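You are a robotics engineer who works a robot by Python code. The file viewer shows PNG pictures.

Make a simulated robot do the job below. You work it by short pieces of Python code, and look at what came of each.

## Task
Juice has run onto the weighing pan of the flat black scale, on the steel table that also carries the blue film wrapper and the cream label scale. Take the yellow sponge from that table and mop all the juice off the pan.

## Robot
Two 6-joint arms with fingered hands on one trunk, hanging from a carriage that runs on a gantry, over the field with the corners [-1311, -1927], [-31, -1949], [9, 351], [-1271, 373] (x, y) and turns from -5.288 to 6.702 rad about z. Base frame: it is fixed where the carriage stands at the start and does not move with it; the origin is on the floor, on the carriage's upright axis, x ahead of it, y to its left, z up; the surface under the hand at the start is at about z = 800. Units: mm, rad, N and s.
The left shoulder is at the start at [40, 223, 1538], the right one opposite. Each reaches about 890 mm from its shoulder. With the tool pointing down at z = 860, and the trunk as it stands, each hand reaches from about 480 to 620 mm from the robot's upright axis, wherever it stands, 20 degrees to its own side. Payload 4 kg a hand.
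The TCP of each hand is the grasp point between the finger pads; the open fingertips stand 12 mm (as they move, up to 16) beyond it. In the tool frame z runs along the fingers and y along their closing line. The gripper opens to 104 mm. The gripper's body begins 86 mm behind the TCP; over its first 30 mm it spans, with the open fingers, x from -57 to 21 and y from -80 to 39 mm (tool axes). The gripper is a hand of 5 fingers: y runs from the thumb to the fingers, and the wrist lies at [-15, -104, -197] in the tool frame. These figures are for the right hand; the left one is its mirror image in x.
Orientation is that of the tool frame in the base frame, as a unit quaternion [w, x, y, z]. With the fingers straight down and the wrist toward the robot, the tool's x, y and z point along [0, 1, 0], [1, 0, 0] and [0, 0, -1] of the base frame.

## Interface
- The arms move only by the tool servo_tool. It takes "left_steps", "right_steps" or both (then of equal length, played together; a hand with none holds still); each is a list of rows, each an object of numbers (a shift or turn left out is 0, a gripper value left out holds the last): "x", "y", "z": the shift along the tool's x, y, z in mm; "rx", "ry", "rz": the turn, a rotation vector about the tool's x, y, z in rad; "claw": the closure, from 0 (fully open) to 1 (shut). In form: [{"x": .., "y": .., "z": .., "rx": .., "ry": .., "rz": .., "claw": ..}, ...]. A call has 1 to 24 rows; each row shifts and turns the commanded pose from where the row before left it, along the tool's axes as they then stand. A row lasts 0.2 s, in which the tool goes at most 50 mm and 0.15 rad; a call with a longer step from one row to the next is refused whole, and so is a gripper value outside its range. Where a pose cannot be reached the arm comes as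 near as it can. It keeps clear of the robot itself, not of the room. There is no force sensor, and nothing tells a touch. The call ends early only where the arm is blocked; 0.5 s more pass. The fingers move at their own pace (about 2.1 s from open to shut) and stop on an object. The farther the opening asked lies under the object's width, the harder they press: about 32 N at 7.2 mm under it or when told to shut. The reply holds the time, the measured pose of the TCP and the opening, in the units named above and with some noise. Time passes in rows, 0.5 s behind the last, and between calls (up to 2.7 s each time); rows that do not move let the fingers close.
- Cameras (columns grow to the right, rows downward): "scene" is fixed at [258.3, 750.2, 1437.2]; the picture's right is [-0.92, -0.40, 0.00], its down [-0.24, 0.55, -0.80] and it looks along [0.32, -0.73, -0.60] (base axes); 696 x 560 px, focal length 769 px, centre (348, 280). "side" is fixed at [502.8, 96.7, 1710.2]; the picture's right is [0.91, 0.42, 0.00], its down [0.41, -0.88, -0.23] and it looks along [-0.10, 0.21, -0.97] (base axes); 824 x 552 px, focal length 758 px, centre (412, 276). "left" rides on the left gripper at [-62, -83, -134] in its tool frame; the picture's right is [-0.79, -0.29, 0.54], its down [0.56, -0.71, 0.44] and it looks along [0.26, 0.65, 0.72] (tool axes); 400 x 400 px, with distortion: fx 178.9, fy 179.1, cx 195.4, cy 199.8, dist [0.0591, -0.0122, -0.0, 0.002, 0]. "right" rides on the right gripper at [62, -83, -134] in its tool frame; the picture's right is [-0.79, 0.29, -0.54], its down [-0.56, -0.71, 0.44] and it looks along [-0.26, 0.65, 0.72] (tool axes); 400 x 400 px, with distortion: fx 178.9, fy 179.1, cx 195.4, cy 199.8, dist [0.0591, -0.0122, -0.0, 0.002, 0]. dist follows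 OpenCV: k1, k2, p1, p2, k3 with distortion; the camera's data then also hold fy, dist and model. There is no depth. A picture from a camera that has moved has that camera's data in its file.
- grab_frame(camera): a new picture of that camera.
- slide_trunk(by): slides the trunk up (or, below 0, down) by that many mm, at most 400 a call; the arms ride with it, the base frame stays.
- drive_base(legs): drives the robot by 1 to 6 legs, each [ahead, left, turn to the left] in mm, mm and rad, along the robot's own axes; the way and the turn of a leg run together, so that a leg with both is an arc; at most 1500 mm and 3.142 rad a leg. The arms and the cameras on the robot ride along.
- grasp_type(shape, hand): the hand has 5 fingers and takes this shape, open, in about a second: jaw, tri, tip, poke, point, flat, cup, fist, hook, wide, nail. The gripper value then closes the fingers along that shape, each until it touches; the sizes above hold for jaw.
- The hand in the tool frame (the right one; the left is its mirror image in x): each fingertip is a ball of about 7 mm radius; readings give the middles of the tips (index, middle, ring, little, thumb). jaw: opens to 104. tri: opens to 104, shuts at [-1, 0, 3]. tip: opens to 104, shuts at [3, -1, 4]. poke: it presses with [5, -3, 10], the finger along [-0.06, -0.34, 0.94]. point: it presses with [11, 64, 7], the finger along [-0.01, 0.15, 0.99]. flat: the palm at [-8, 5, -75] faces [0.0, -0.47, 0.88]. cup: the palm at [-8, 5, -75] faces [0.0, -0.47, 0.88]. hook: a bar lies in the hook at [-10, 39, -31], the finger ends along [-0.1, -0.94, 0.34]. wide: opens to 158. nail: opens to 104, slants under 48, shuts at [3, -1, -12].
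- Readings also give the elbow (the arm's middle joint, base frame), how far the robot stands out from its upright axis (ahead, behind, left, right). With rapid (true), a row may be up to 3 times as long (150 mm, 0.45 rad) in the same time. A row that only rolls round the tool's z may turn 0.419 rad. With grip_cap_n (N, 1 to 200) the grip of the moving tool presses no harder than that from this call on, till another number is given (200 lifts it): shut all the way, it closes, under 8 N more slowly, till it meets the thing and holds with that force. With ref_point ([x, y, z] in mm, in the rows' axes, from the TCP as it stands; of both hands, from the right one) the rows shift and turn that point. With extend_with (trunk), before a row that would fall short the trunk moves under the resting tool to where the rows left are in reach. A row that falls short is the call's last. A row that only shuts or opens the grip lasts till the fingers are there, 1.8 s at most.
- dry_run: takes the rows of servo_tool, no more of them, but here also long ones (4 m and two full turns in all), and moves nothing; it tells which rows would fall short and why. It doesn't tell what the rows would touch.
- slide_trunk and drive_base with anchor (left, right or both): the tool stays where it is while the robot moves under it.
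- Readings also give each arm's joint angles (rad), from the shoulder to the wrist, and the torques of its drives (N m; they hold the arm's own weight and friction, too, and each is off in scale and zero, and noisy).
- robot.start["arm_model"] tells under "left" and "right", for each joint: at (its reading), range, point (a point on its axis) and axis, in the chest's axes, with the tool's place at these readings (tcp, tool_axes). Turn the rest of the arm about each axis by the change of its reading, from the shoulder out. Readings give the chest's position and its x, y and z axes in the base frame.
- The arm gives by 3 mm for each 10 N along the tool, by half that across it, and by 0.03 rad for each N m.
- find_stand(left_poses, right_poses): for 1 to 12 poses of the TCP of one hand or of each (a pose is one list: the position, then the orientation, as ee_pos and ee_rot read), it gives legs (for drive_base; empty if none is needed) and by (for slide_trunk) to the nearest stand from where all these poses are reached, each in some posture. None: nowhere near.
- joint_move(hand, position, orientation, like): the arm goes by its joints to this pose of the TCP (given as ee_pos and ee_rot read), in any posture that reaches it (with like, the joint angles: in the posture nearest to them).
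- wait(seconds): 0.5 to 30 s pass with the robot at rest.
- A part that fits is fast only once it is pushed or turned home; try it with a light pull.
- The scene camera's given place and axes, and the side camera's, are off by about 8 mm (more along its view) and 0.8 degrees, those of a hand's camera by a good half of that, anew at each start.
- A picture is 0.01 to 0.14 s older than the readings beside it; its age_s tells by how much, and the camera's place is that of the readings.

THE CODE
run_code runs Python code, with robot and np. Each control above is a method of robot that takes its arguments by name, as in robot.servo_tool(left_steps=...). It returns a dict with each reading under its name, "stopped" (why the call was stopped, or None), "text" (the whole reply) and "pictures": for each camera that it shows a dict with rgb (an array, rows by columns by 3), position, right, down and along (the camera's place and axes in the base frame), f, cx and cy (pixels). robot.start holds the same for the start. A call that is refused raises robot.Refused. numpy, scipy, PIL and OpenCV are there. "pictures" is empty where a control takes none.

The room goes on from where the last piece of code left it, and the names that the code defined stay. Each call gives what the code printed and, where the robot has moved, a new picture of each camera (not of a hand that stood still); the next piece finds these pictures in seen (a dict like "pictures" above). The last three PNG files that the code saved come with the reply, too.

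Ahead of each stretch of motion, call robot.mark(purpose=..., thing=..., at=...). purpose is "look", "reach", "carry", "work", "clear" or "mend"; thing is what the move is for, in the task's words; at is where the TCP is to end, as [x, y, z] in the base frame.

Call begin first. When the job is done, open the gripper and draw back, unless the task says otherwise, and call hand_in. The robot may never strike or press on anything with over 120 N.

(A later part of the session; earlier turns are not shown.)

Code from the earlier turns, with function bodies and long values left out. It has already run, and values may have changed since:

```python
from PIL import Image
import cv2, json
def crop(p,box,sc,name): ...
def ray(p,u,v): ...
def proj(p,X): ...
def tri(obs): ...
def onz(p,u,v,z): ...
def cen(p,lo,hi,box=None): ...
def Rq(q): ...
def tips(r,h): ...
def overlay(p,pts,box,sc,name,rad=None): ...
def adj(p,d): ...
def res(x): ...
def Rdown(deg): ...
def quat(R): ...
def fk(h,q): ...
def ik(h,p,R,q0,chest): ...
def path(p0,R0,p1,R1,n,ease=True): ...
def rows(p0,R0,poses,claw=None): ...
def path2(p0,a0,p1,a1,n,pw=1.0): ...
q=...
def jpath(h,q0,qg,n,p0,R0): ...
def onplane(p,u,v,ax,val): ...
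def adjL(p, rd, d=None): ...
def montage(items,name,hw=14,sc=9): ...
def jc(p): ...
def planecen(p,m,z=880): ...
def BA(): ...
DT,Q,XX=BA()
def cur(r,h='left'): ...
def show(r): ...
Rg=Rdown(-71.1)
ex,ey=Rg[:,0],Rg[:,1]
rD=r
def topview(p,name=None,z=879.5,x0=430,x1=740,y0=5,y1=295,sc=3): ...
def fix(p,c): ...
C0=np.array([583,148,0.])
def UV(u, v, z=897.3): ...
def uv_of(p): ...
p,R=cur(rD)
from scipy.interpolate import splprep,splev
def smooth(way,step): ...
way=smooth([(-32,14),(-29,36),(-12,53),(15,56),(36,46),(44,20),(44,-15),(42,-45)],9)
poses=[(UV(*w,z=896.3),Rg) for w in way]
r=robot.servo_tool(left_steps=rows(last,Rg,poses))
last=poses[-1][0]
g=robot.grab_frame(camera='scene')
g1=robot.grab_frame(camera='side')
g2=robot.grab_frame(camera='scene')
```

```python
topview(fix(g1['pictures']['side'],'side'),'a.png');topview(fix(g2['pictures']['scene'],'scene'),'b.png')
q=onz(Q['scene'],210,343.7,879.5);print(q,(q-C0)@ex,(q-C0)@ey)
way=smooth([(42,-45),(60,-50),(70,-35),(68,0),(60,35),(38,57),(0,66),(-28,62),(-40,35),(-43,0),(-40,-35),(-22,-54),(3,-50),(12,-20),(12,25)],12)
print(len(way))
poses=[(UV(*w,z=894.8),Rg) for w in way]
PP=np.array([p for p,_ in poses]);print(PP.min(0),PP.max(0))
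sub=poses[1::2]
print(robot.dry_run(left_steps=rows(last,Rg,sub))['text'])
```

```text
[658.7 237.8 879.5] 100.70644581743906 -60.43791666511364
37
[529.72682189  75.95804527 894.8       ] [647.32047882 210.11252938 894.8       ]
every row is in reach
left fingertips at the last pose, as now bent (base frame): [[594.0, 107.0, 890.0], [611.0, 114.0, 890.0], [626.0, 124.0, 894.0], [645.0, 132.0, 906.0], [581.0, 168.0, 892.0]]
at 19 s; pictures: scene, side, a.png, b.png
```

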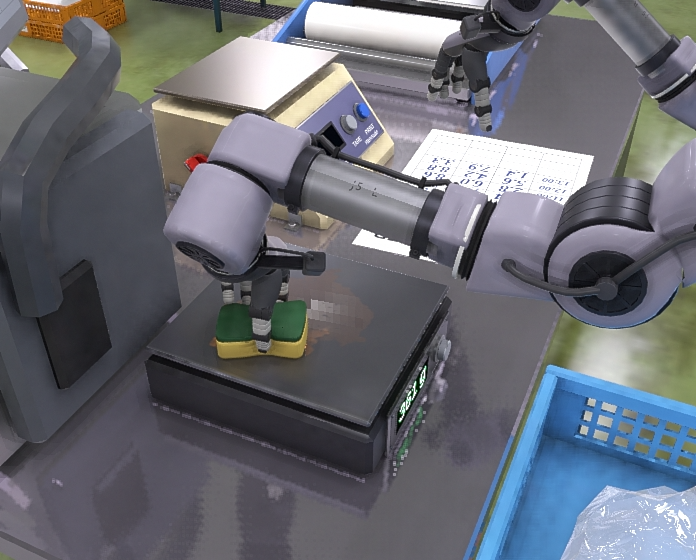

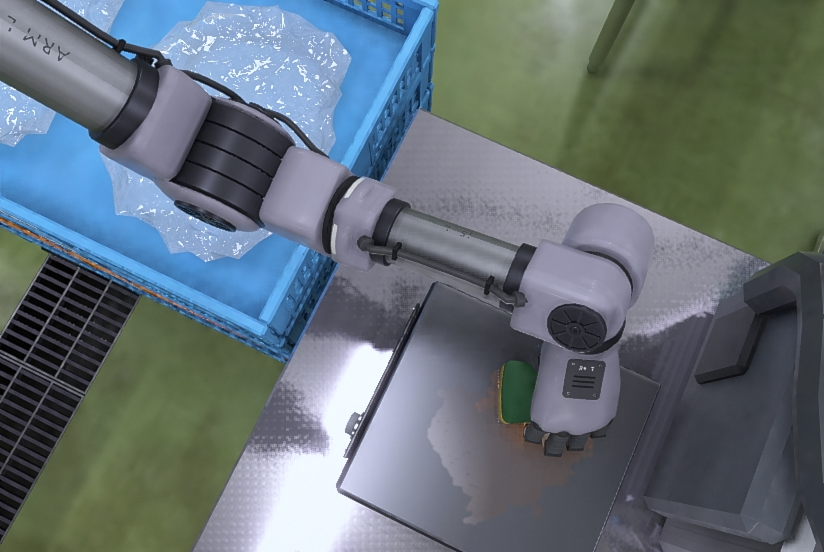

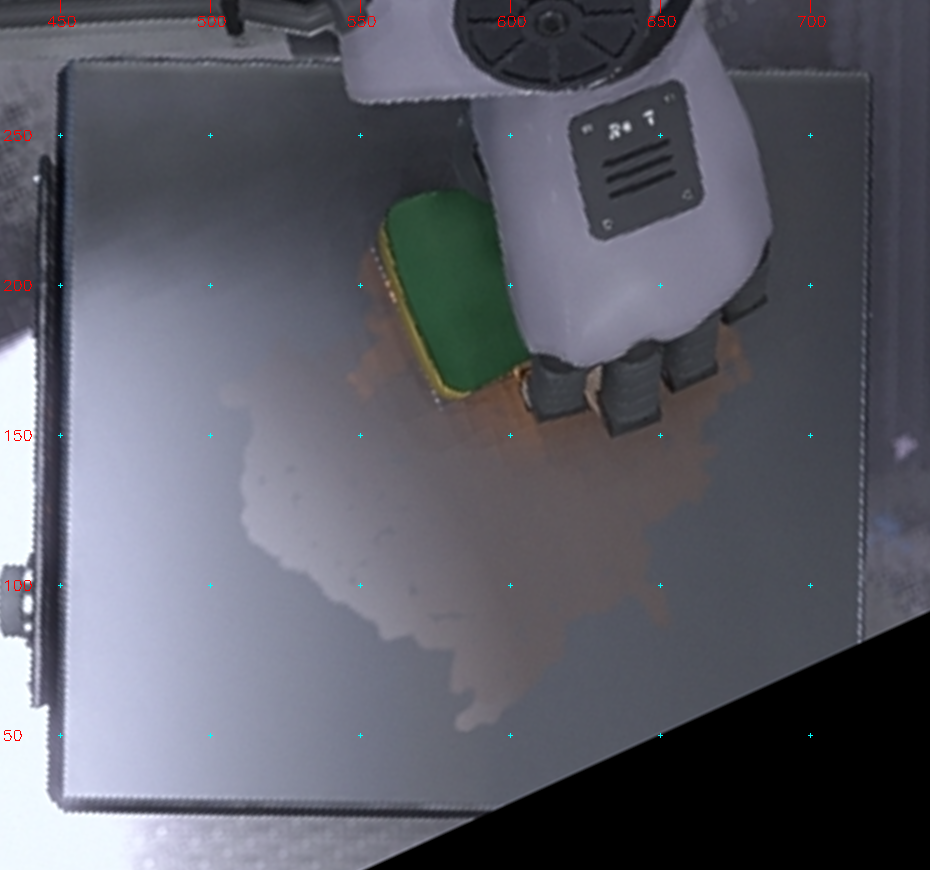

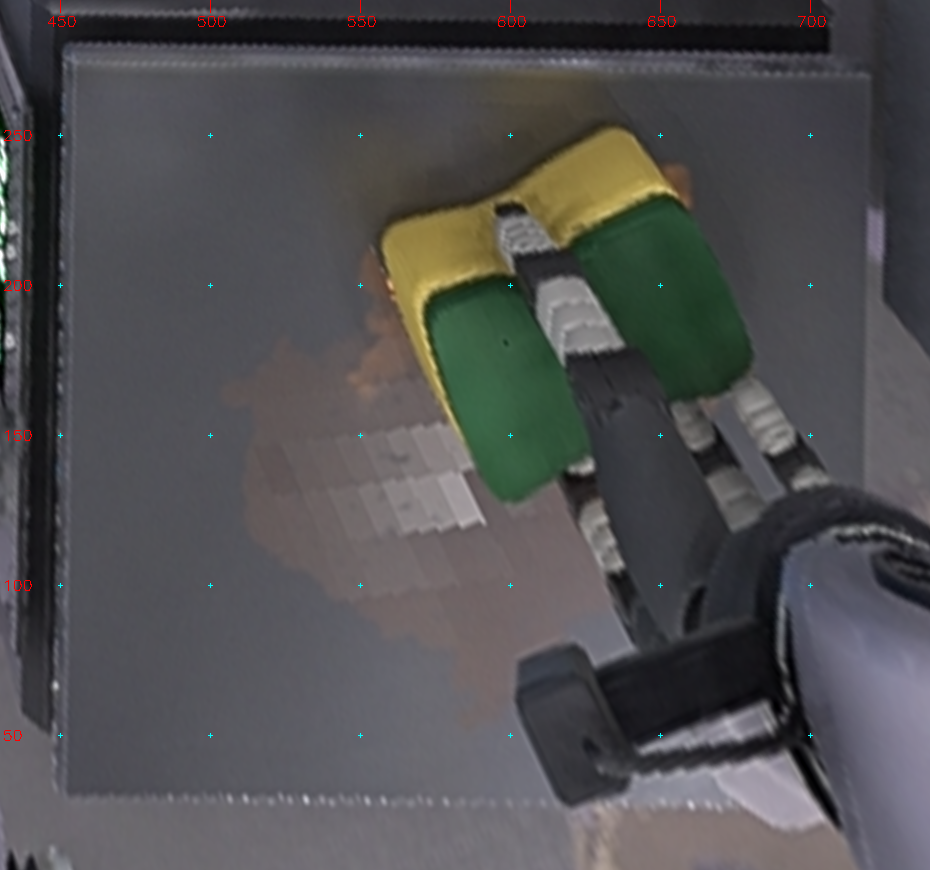

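```python
todo=poses
part=todo[:24]
robot.mark(purpose="work",thing="juice on the weighing pan",at=part[-1][0].round(1).tolist())
r=robot.servo_tool(left_steps=rows(last,Rg,part));show(r);rG=r;last=part[-1][0];print(last,uv_of(last))
def look():
    g1=robot.grab_frame(camera='side');g2=robot.grab_frame(camera='scene')
    topview(fix(g1['pictures']['side'],'side'),'a.png');topview(fix(g2['pictures']['scene'],'scene'),'b.png');crop(g2['pictures']['scene'],(190,230,450,440),4,'c.png')
    return g1['pictures']['side'],g2['pictures']['scene']
LG=look()
```

```text
stopped None
t 24.3
left_ee_pos [537.0, 141.5, 896.4]
left_ee_rot [0.001, 0.986, 0.167, 0.003]
left_gripper_width 41.9
left_fingertips [[-7.9, 27.6, 4.4], [9.5, 26.7, 4.1], [27.9, 23.3, 0.0], [48.7, 22.2, -12.5], [0.4, -32.0, 3.0]]
left_joint torques [10.13, 0.49, -0.16, 7.13, -0.8, -0.28, -0.06]
chest position [0.3, -0.5, 1368.8]
[534.16153457 141.0597382  894.8       ] (np.float64(-43.45342877793504), np.float64(-11.253549553867215))
at 25 s; pictures: scene, left, side, a.png, b.png, c.png
```

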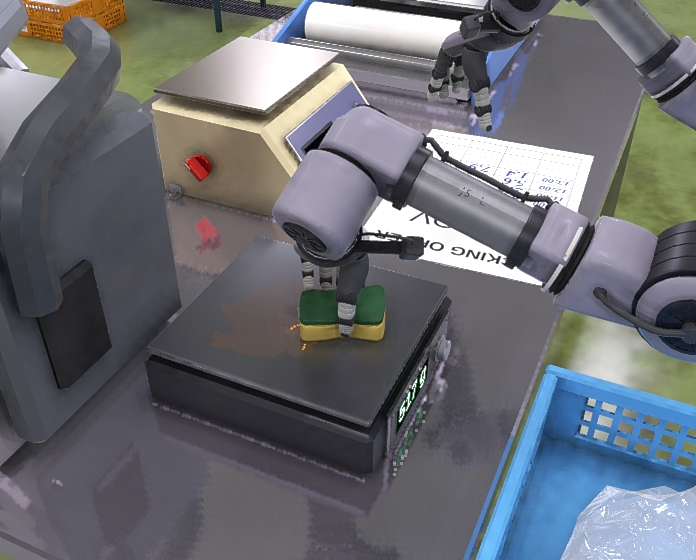

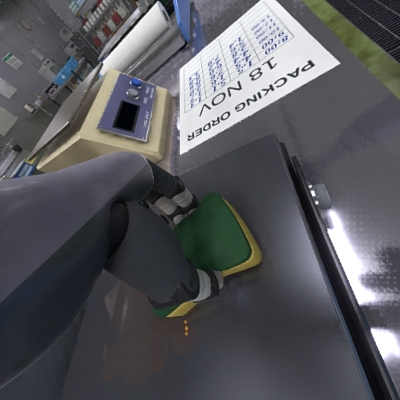

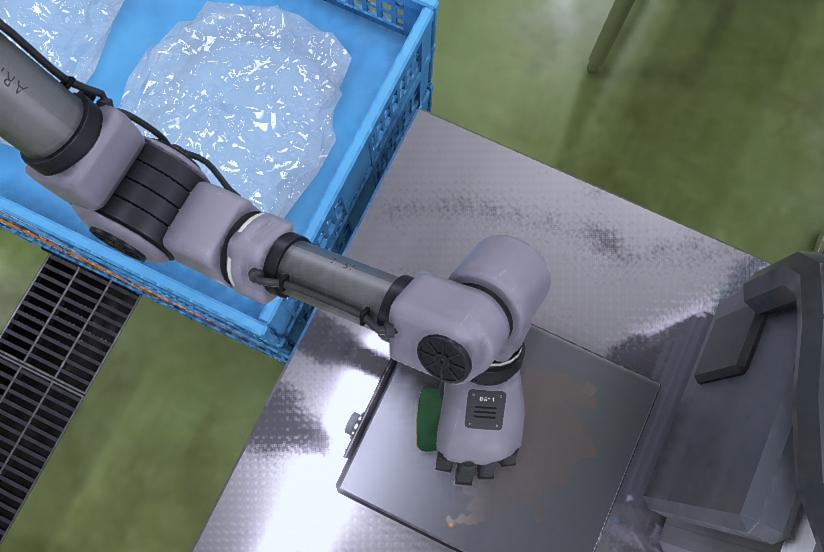

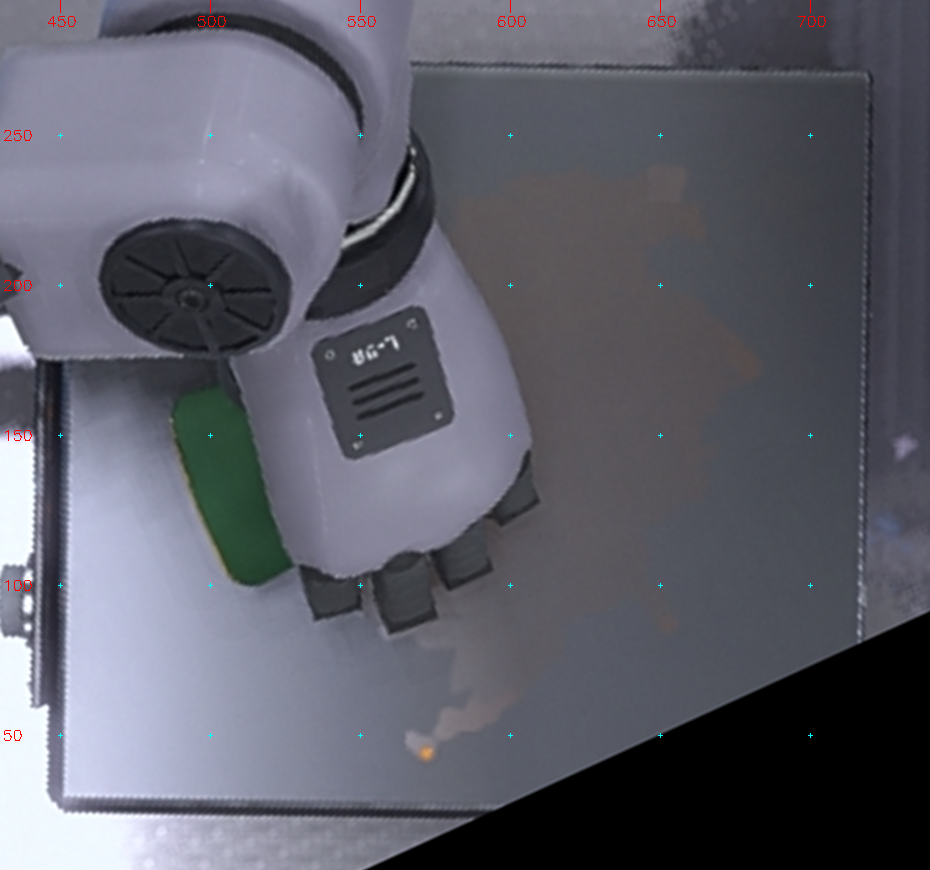

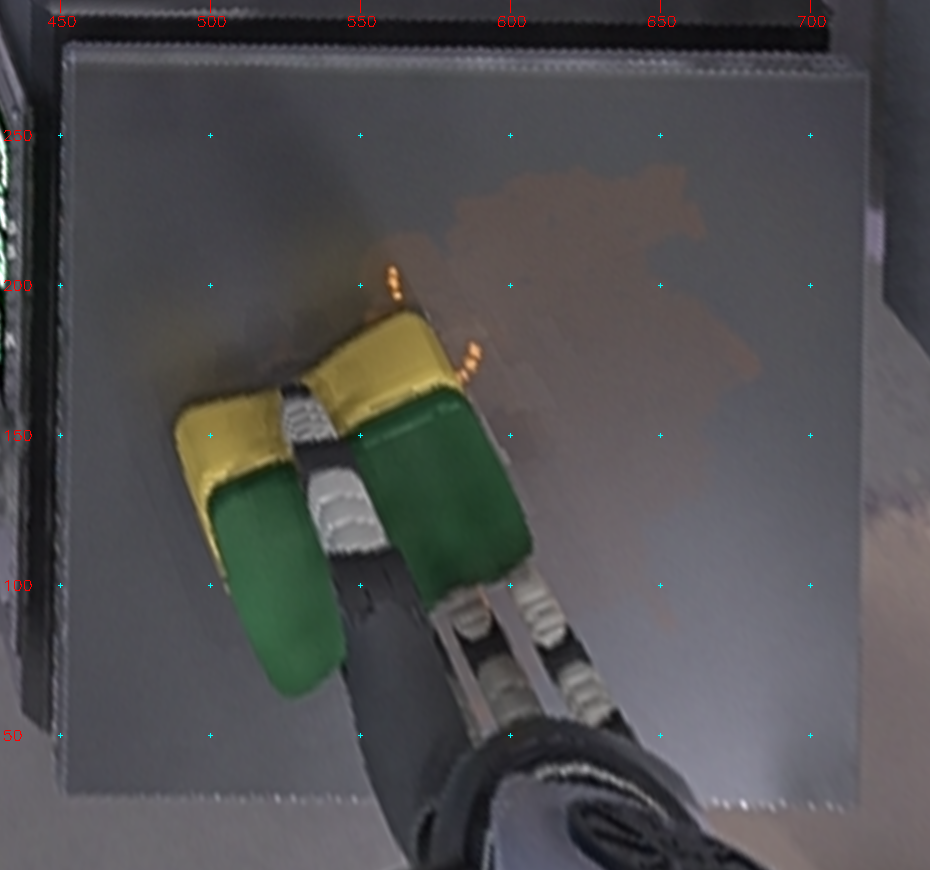

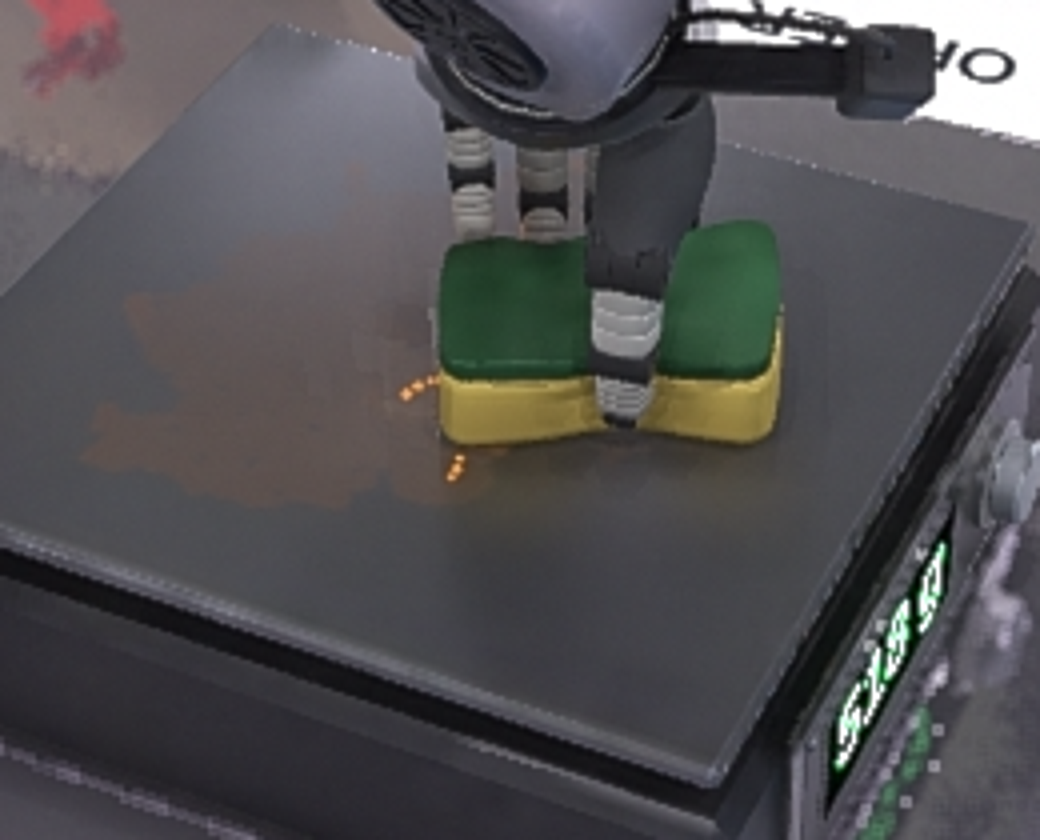

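```python
w1=smooth([(-43.5,-11.3),(-24,-13),(-7,-22),(-1,-40),(-2,-60)],8)
poses=[(UV(*w,z=895.3),Rg) for w in w1]
poses+=[(UV(-2,-57,895.3),Rg),(UV(-2,-46,895.3),Rg),(UV(-3,-30,896),Rg),(UV(-8,-6,902),Rg),(UV(-18,26,909),Rg),(UV(-30,58,910),Rg),(UV(-38,77,906),Rg),(UV(-40,81,900),Rg),(UV(-40,81,895.8),Rg),(UV(-40,79,895.8),Rg),(UV(-39,72,895.8),Rg),(UV(-38,63,895.8),Rg),(UV(-37,54,895.8),Rg)]
print(len(poses))
robot.mark(purpose="work",thing="juice on the weighing pan",at=poses[-1][0].round(1).tolist())
r=robot.servo_tool(left_steps=rows(last,Rg,poses));show(r);rH=r;last=poses[-1][0];print(last,uv_of(last))
LH=look()
```

```text
23
stopped None
t 29.8
left_ee_pos [563.6, 80.0, 898.3]
left_ee_rot [0.001, 0.986, 0.168, 0.002]
left_gripper_width 41.9
left_fingertips [[-7.9, 27.6, 4.4], [9.5, 26.7, 4.1], [27.9, 23.3, 0.0], [48.7, 22.2, -12.5], [0.4, -32.9, 2.4]]
left_joint torques [12.26, -1.0, -0.3, 7.47, -0.6, -0.03, -0.07]
chest position [0.3, -0.6, 1368.8]
[561.40379035  81.41468834 895.8       ] (np.float64(-36.99999999999998), np.float64(54.000000000000014))
at 30 s; pictures: scene, left, side, a.png, b.png, c.png
```

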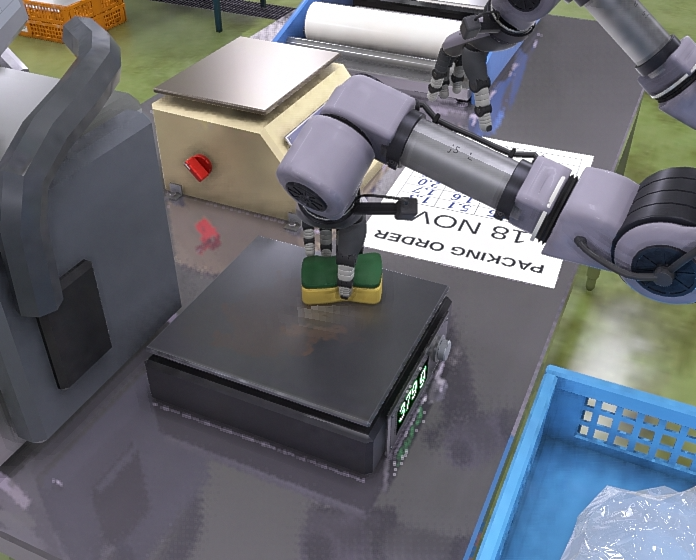

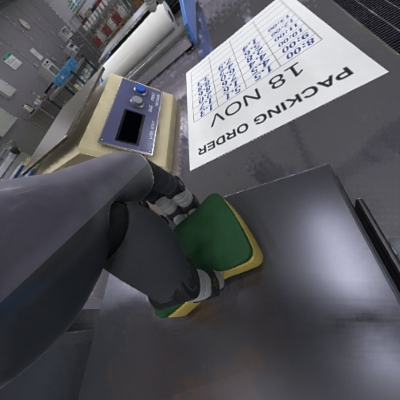

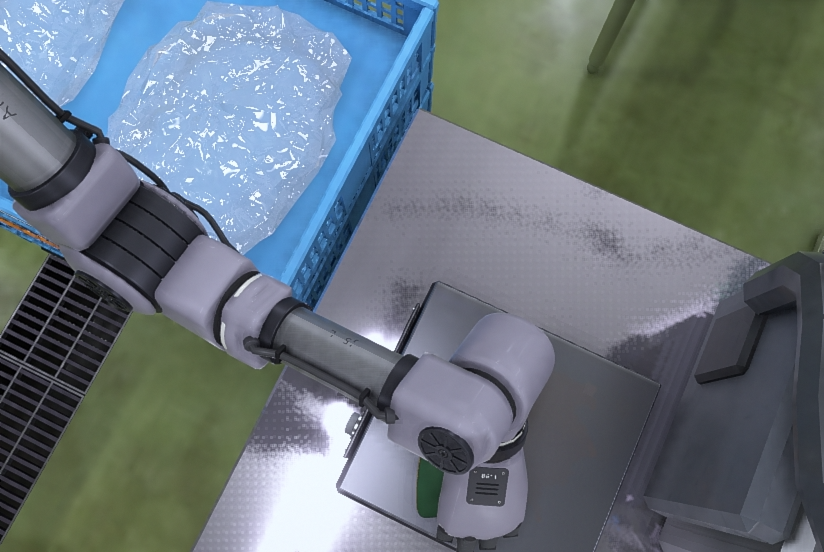

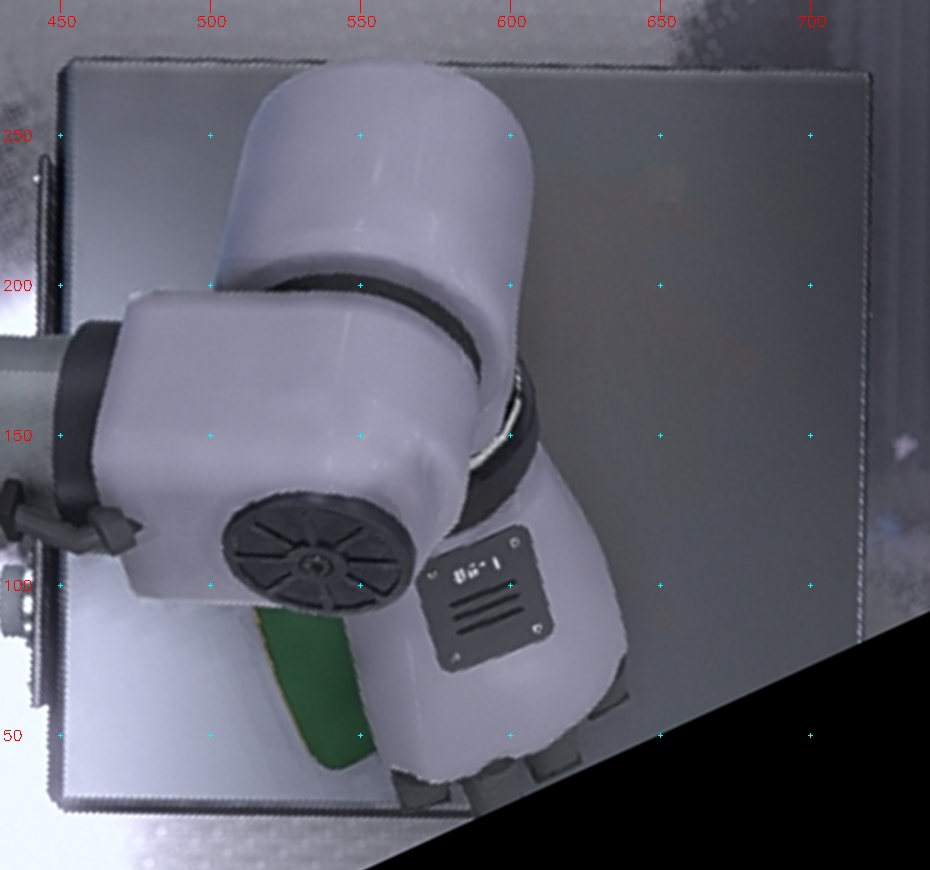

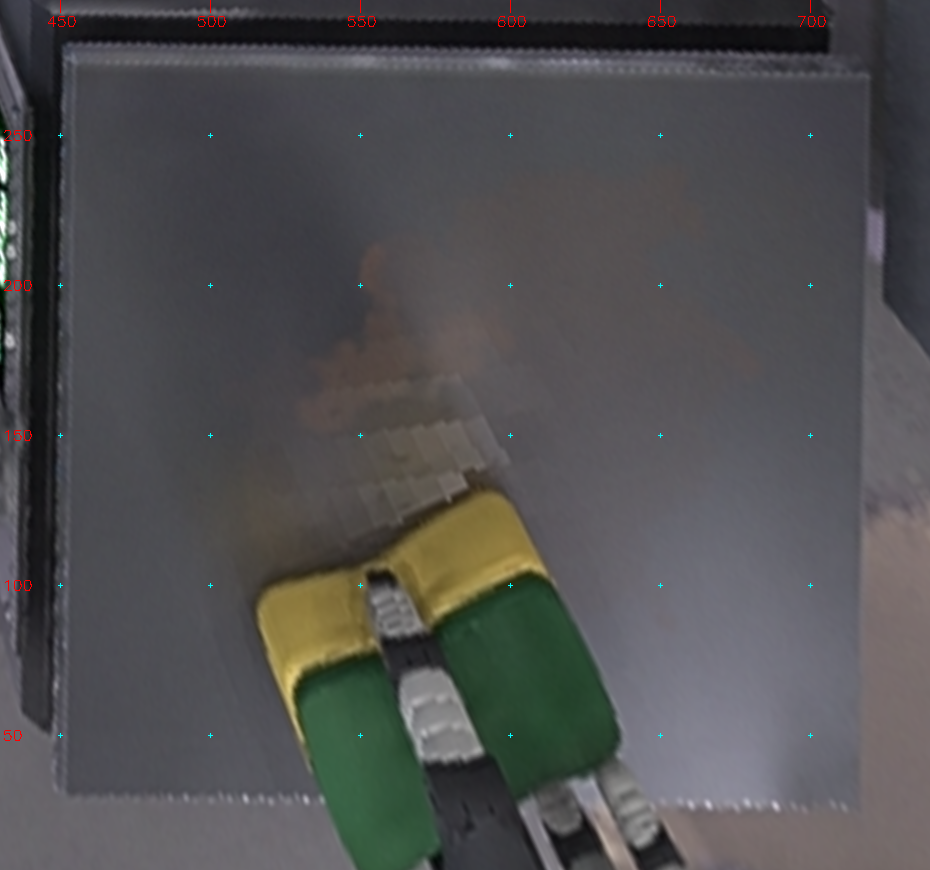

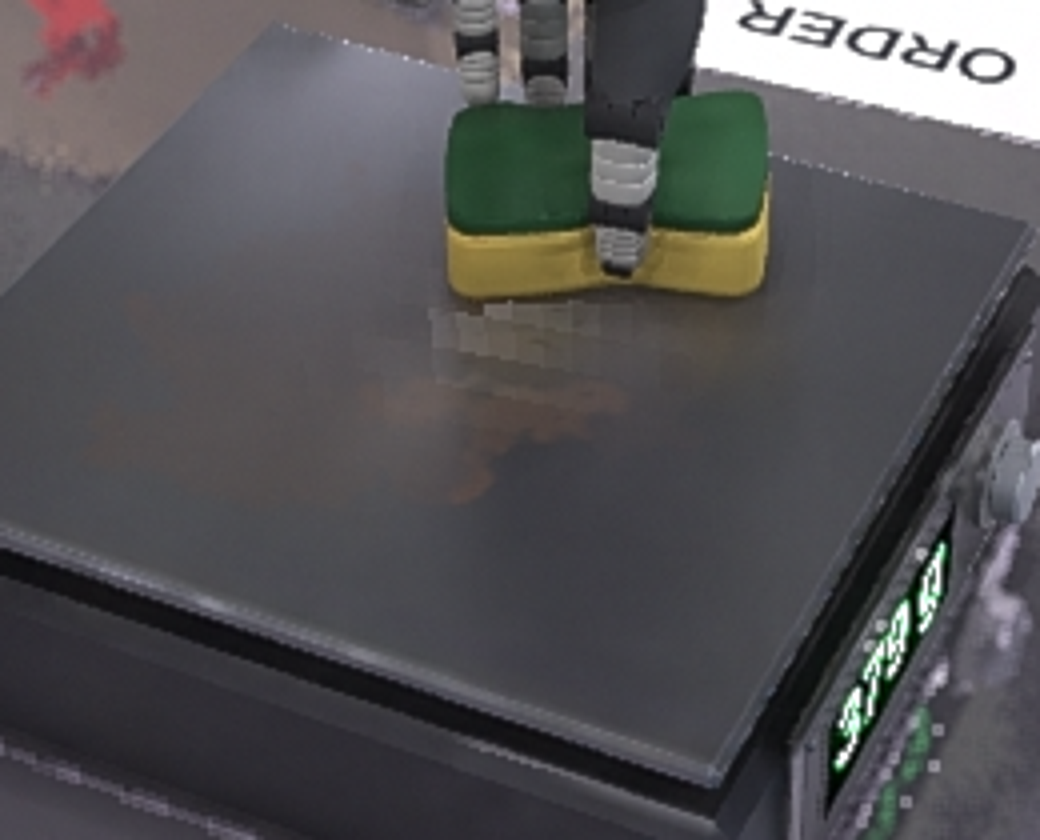

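```python
w1=smooth([(-37,54),(-30,20),(-20,-20),(-10,-60)],10)
poses=[(UV(*w,z=895.3),Rg) for w in w1]
robot.mark(purpose="work",thing="juice on the weighing pan",at=poses[-1][0].round(1).tolist())
e=poses[-1][0]
poses+=[(e+[0,3,7],Rg),(e+[0,16,22],Rg),(e+[0.5,42,31],Rg),(e+[1,75,33],Rg),(e+[1.5,100,31],Rg)]
print(e,poses[-1][0],len(poses))
r=robot.servo_tool(left_steps=rows(last,Rg,poses));show(r);rI=r;last=poses[-1][0]
LI=look()
```

```text
[550.02150936 198.01418954 895.3       ] [551.52150936 298.01418954 926.3       ] 17
stopped None
t 33.6
left_ee_pos [550.6, 298.0, 926.9]
left_ee_rot [0.0, 0.986, 0.167, 0.0]
left_gripper_width 41.5
left_fingertips [[-7.9, 27.6, 4.4], [9.5, 26.7, 4.1], [27.9, 23.3, 0.0], [48.7, 22.2, -12.5], [0.4, -32.9, 2.4]]
left_joint torques [13.85, 4.1, -0.23, 9.24, -0.03, 0.52, -0.1]
chest position [-0.1, -0.5, 1368.8]
at 34 s; pictures: scene, left, side, a.png, b.png, c.png
```

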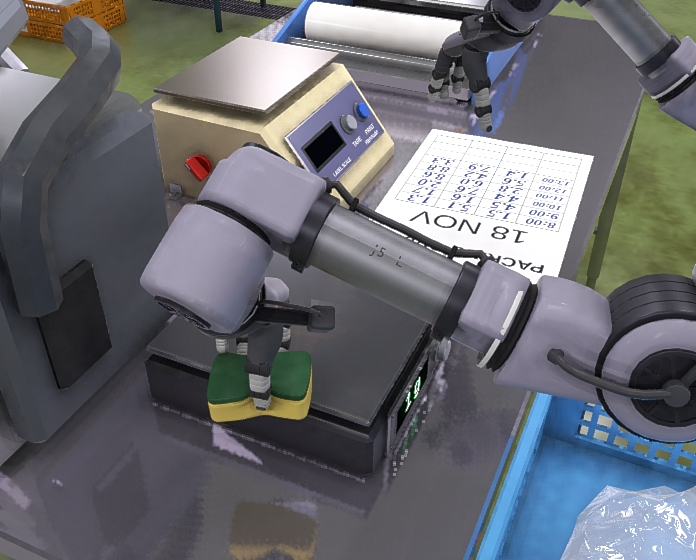

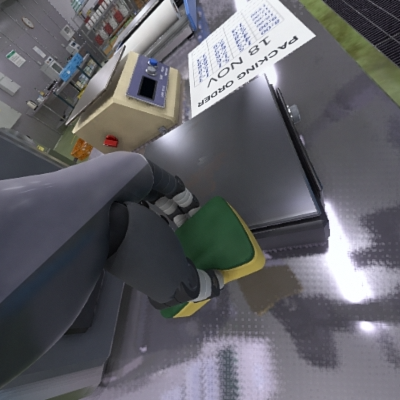

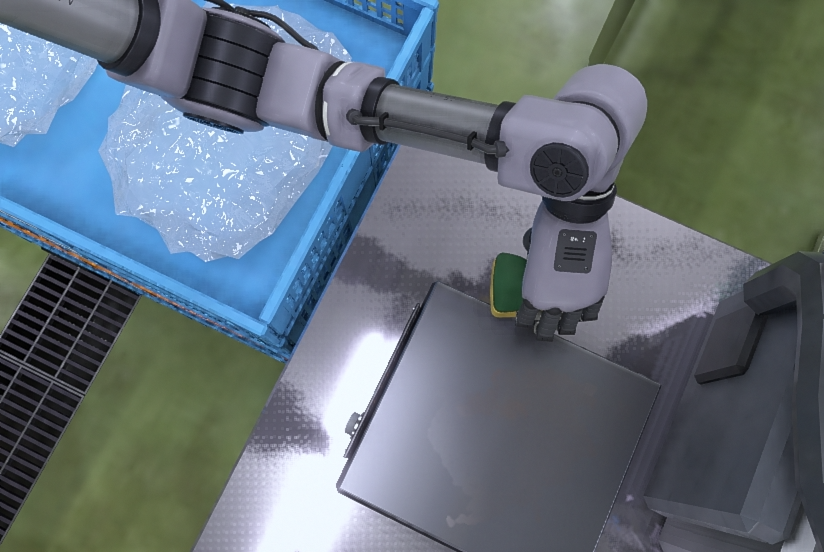

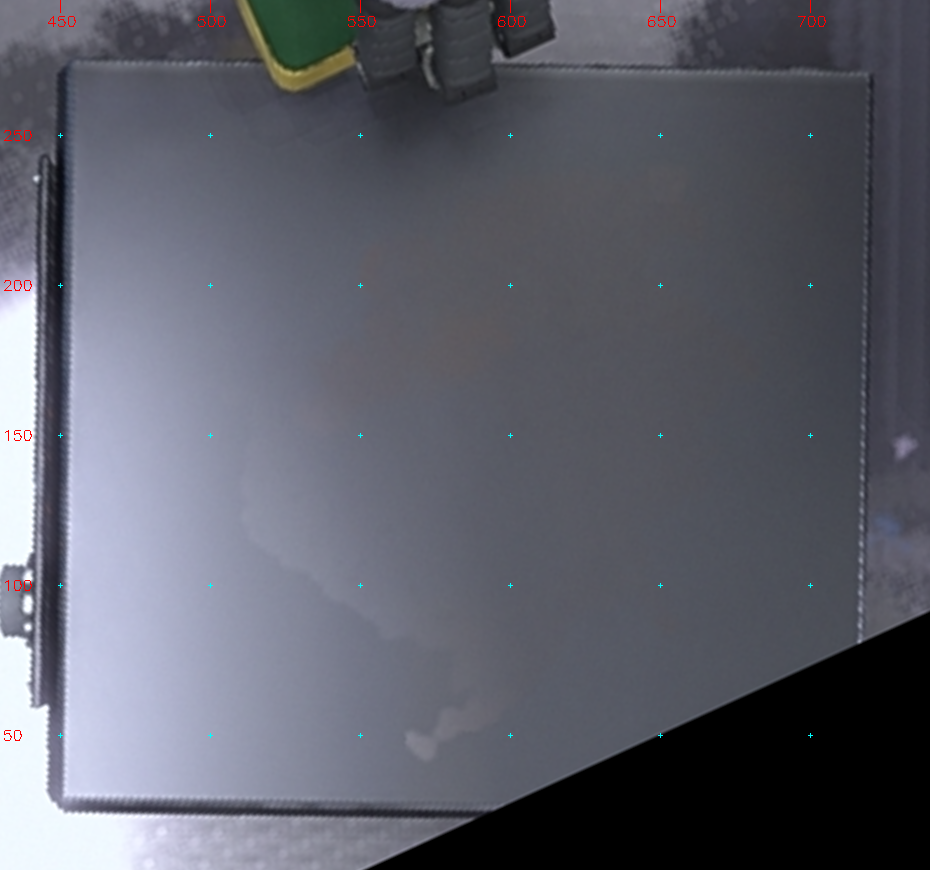

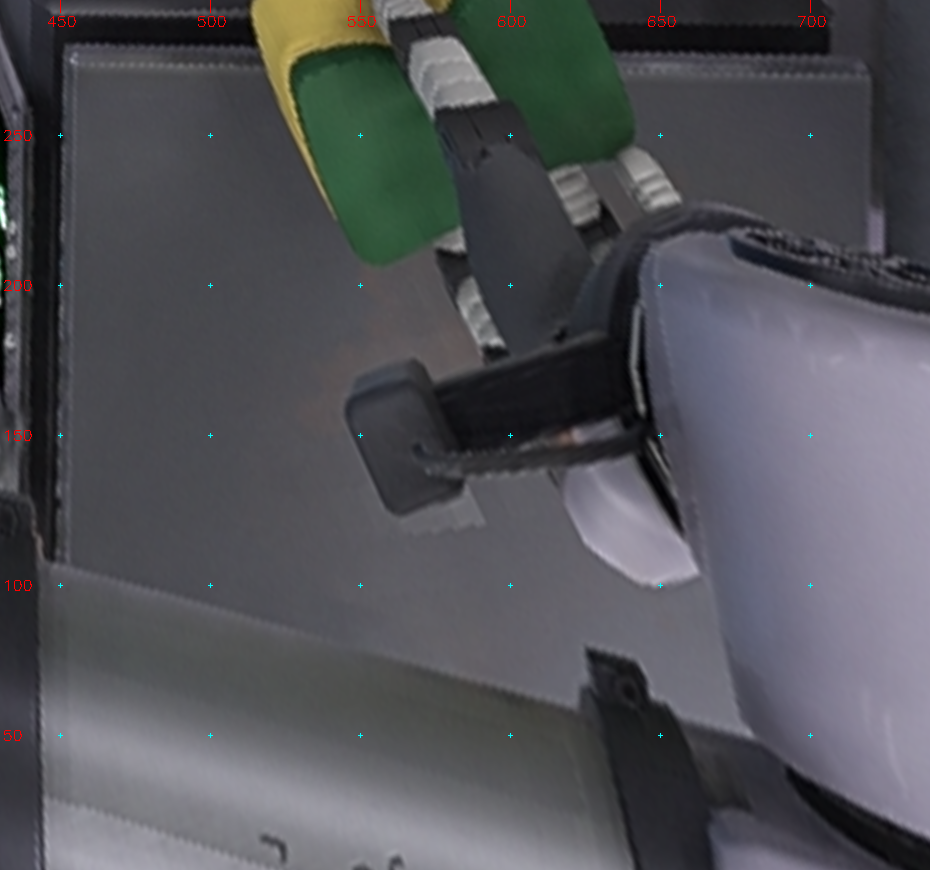

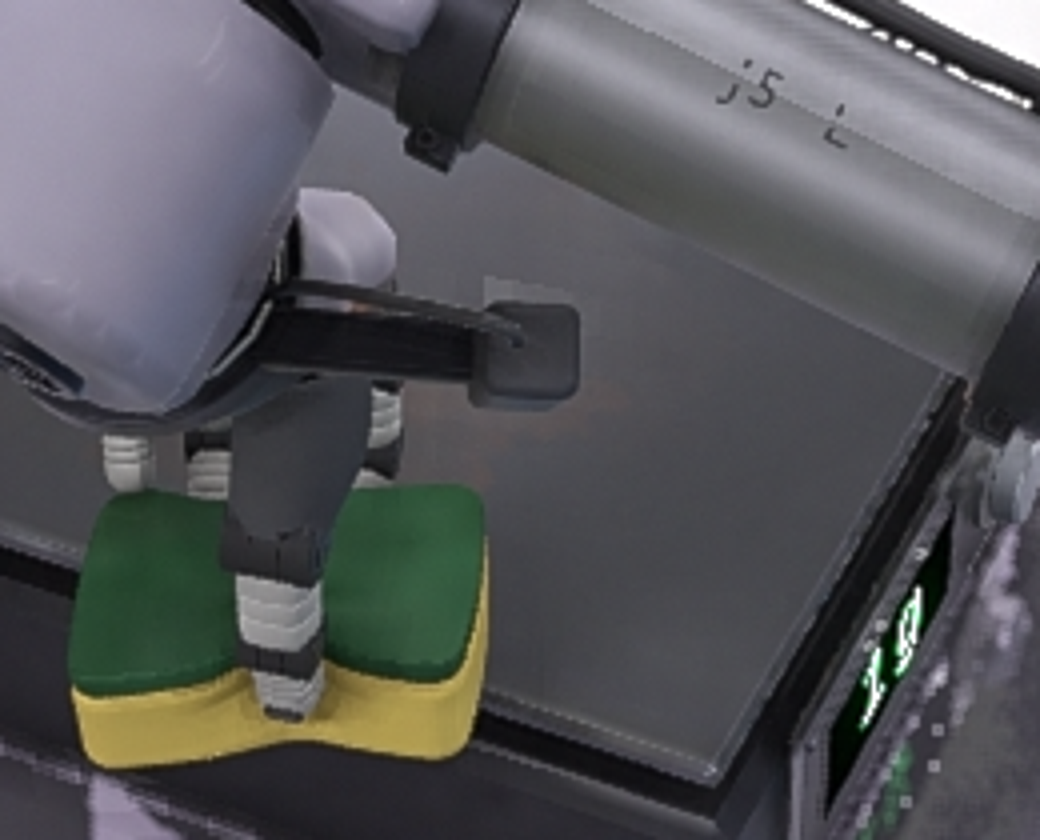

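```python
gl=robot.grab_frame(camera='left')['pictures']['left'];gs=robot.grab_frame(camera='scene')['pictures']['scene'];gd=robot.grab_frame(camera='side')['pictures']['side']
Rn=Rq(rI['left_ee_rot']);d=DT['left']
topview(adj(gl,np.r_[Rn@d[:3],Rn@d[3:]]),'a.png')
crop(gs,(370,340,460,450),7,'b.png')
t=topview(fix(gd,'side')).astype(float);o=cv2.GaussianBlur(t[...,0]-t[...,2],(0,0),2)
o=o-cv2.GaussianBlur(o,(0,0),40)
Image.fromarray(np.clip(128+o*6,0,255).astype(np.uint8)).save('c.png')
```

```text
at 34 s; pictures: a.png, b.png, c.png
```

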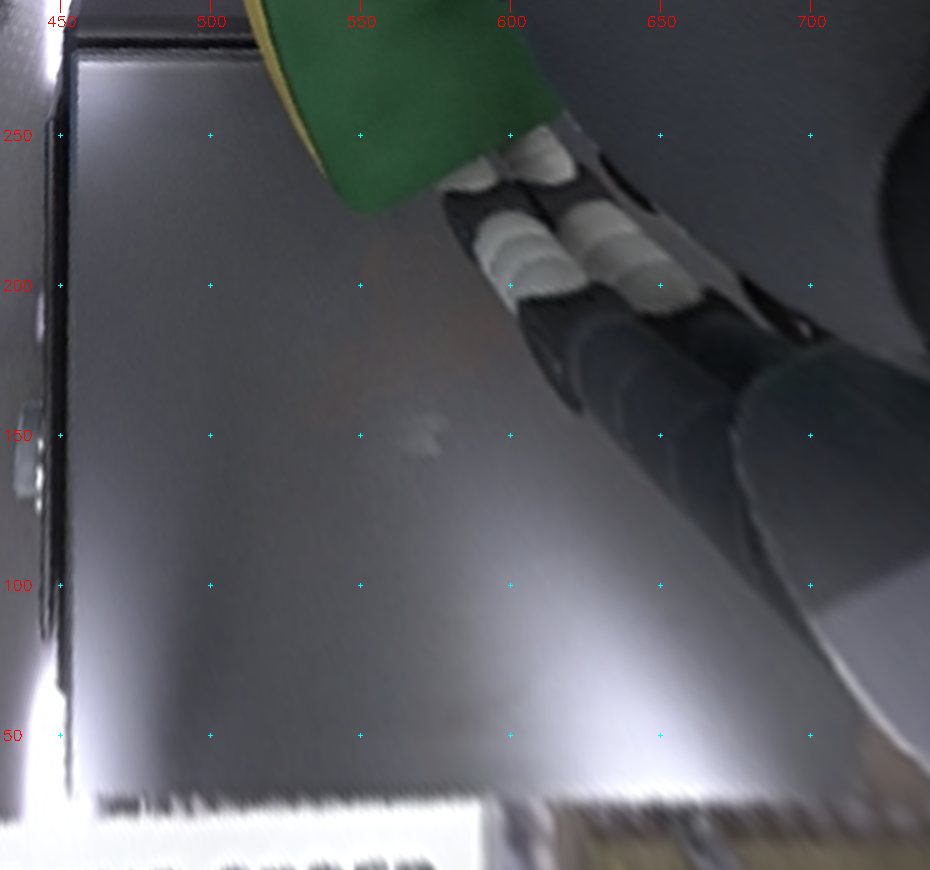

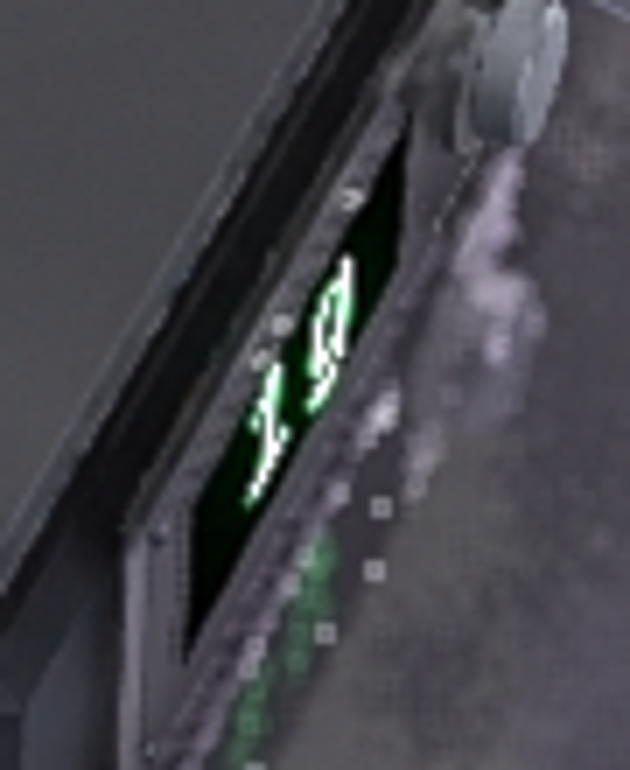

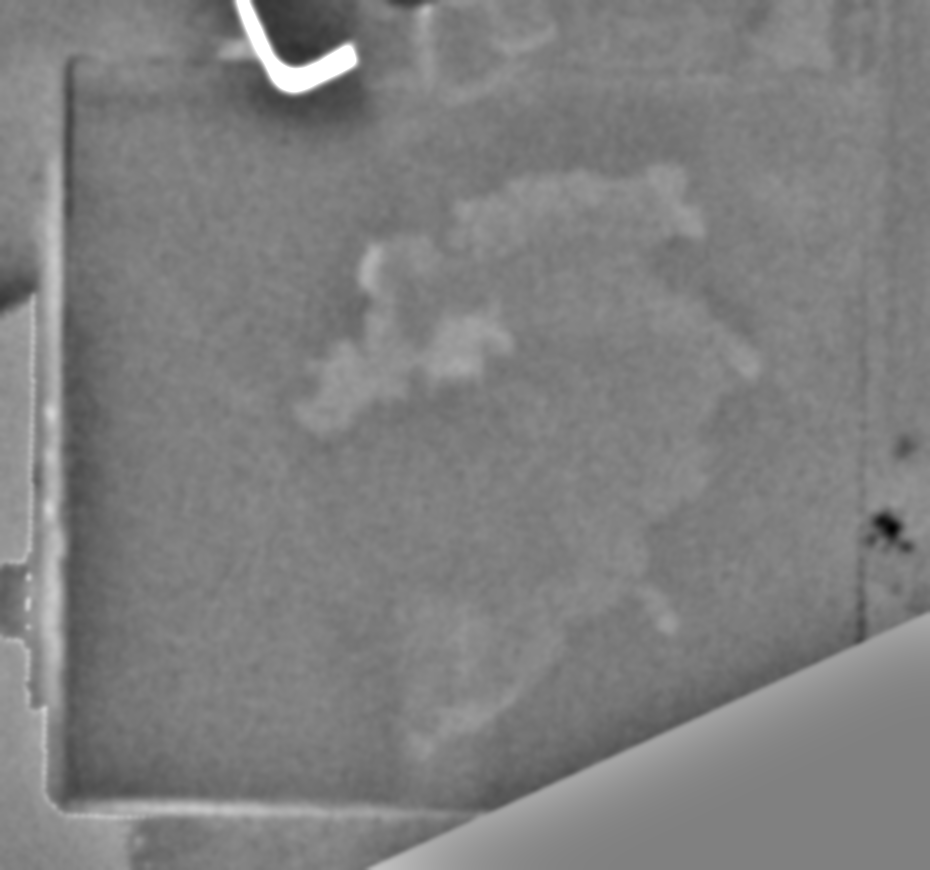

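```python
E=np.array([553,360,822.5])
poses=[(np.array(p,float),Rg) for p in [(552,324,919),(552.5,347,899),(553,358,871),(553,360,846),(553,360,830),E]]
robot.mark(purpose="carry",thing="yellow sponge",at=E.tolist())
r=robot.servo_tool(left_steps=rows(last,Rg,poses));show(r)
assert r['stopped'] is None
F=np.array([480,385,1010.])
robot.mark(purpose="clear",thing="yellow sponge",at=F.tolist())
poses=[(E+[0,0,12],Rg),(E+[0,0,40],Rg),(np.array([548,363,898.]),Rdown(-70)),(np.array([533,369,937.]),Rdown(-66)),(np.array([512,376,972.]),Rdown(-60)),(np.array([492,382,998.]),Rdown(-54)),(F,Rdown(-50))]
st=[{'claw':0.1}]+rows(E,Rg,poses,[0.1,0.1,0.05,0,0,0,0])
r=robot.servo_tool(left_steps=st);show(r);rJ=r
LJ=look()
```

```text
stopped None
t 35.2
left_ee_pos [551.1, 360.0, 823.4]
left_ee_rot [0.0, 0.986, 0.167, 0.0]
left_gripper_width 41.7
left_fingertips [[-7.9, 27.6, 4.4], [9.5, 26.7, 4.1], [27.9, 23.3, 0.0], [48.7, 22.2, -12.5], [0.4, -32.9, 2.4]]
left_joint torques [12.9, 4.14, -0.18, 7.99, -0.21, 0.15, -0.02]
chest position [0.2, -0.3, 1368.9]
stopped None
t 37.9
left_ee_pos [476.3, 385.6, 1012.6]
left_ee_rot [-0.002, 0.938, 0.346, 0.0]
left_gripper_width 102.4
left_fingertips [[-11.2, 57.8, 2.9], [10.0, 59.1, 4.1], [30.6, 58.8, -0.1], [54.0, 52.8, -16.4], [-0.3, -60.3, 2.5]]
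left_joint torques [9.33, 8.28, -0.18, 6.67, -0.3, 0.85, -0.09]
chest position [0.1, -0.4, 1368.8]
at 38 s; pictures: scene, left, side, a.png, b.png, c.png
```

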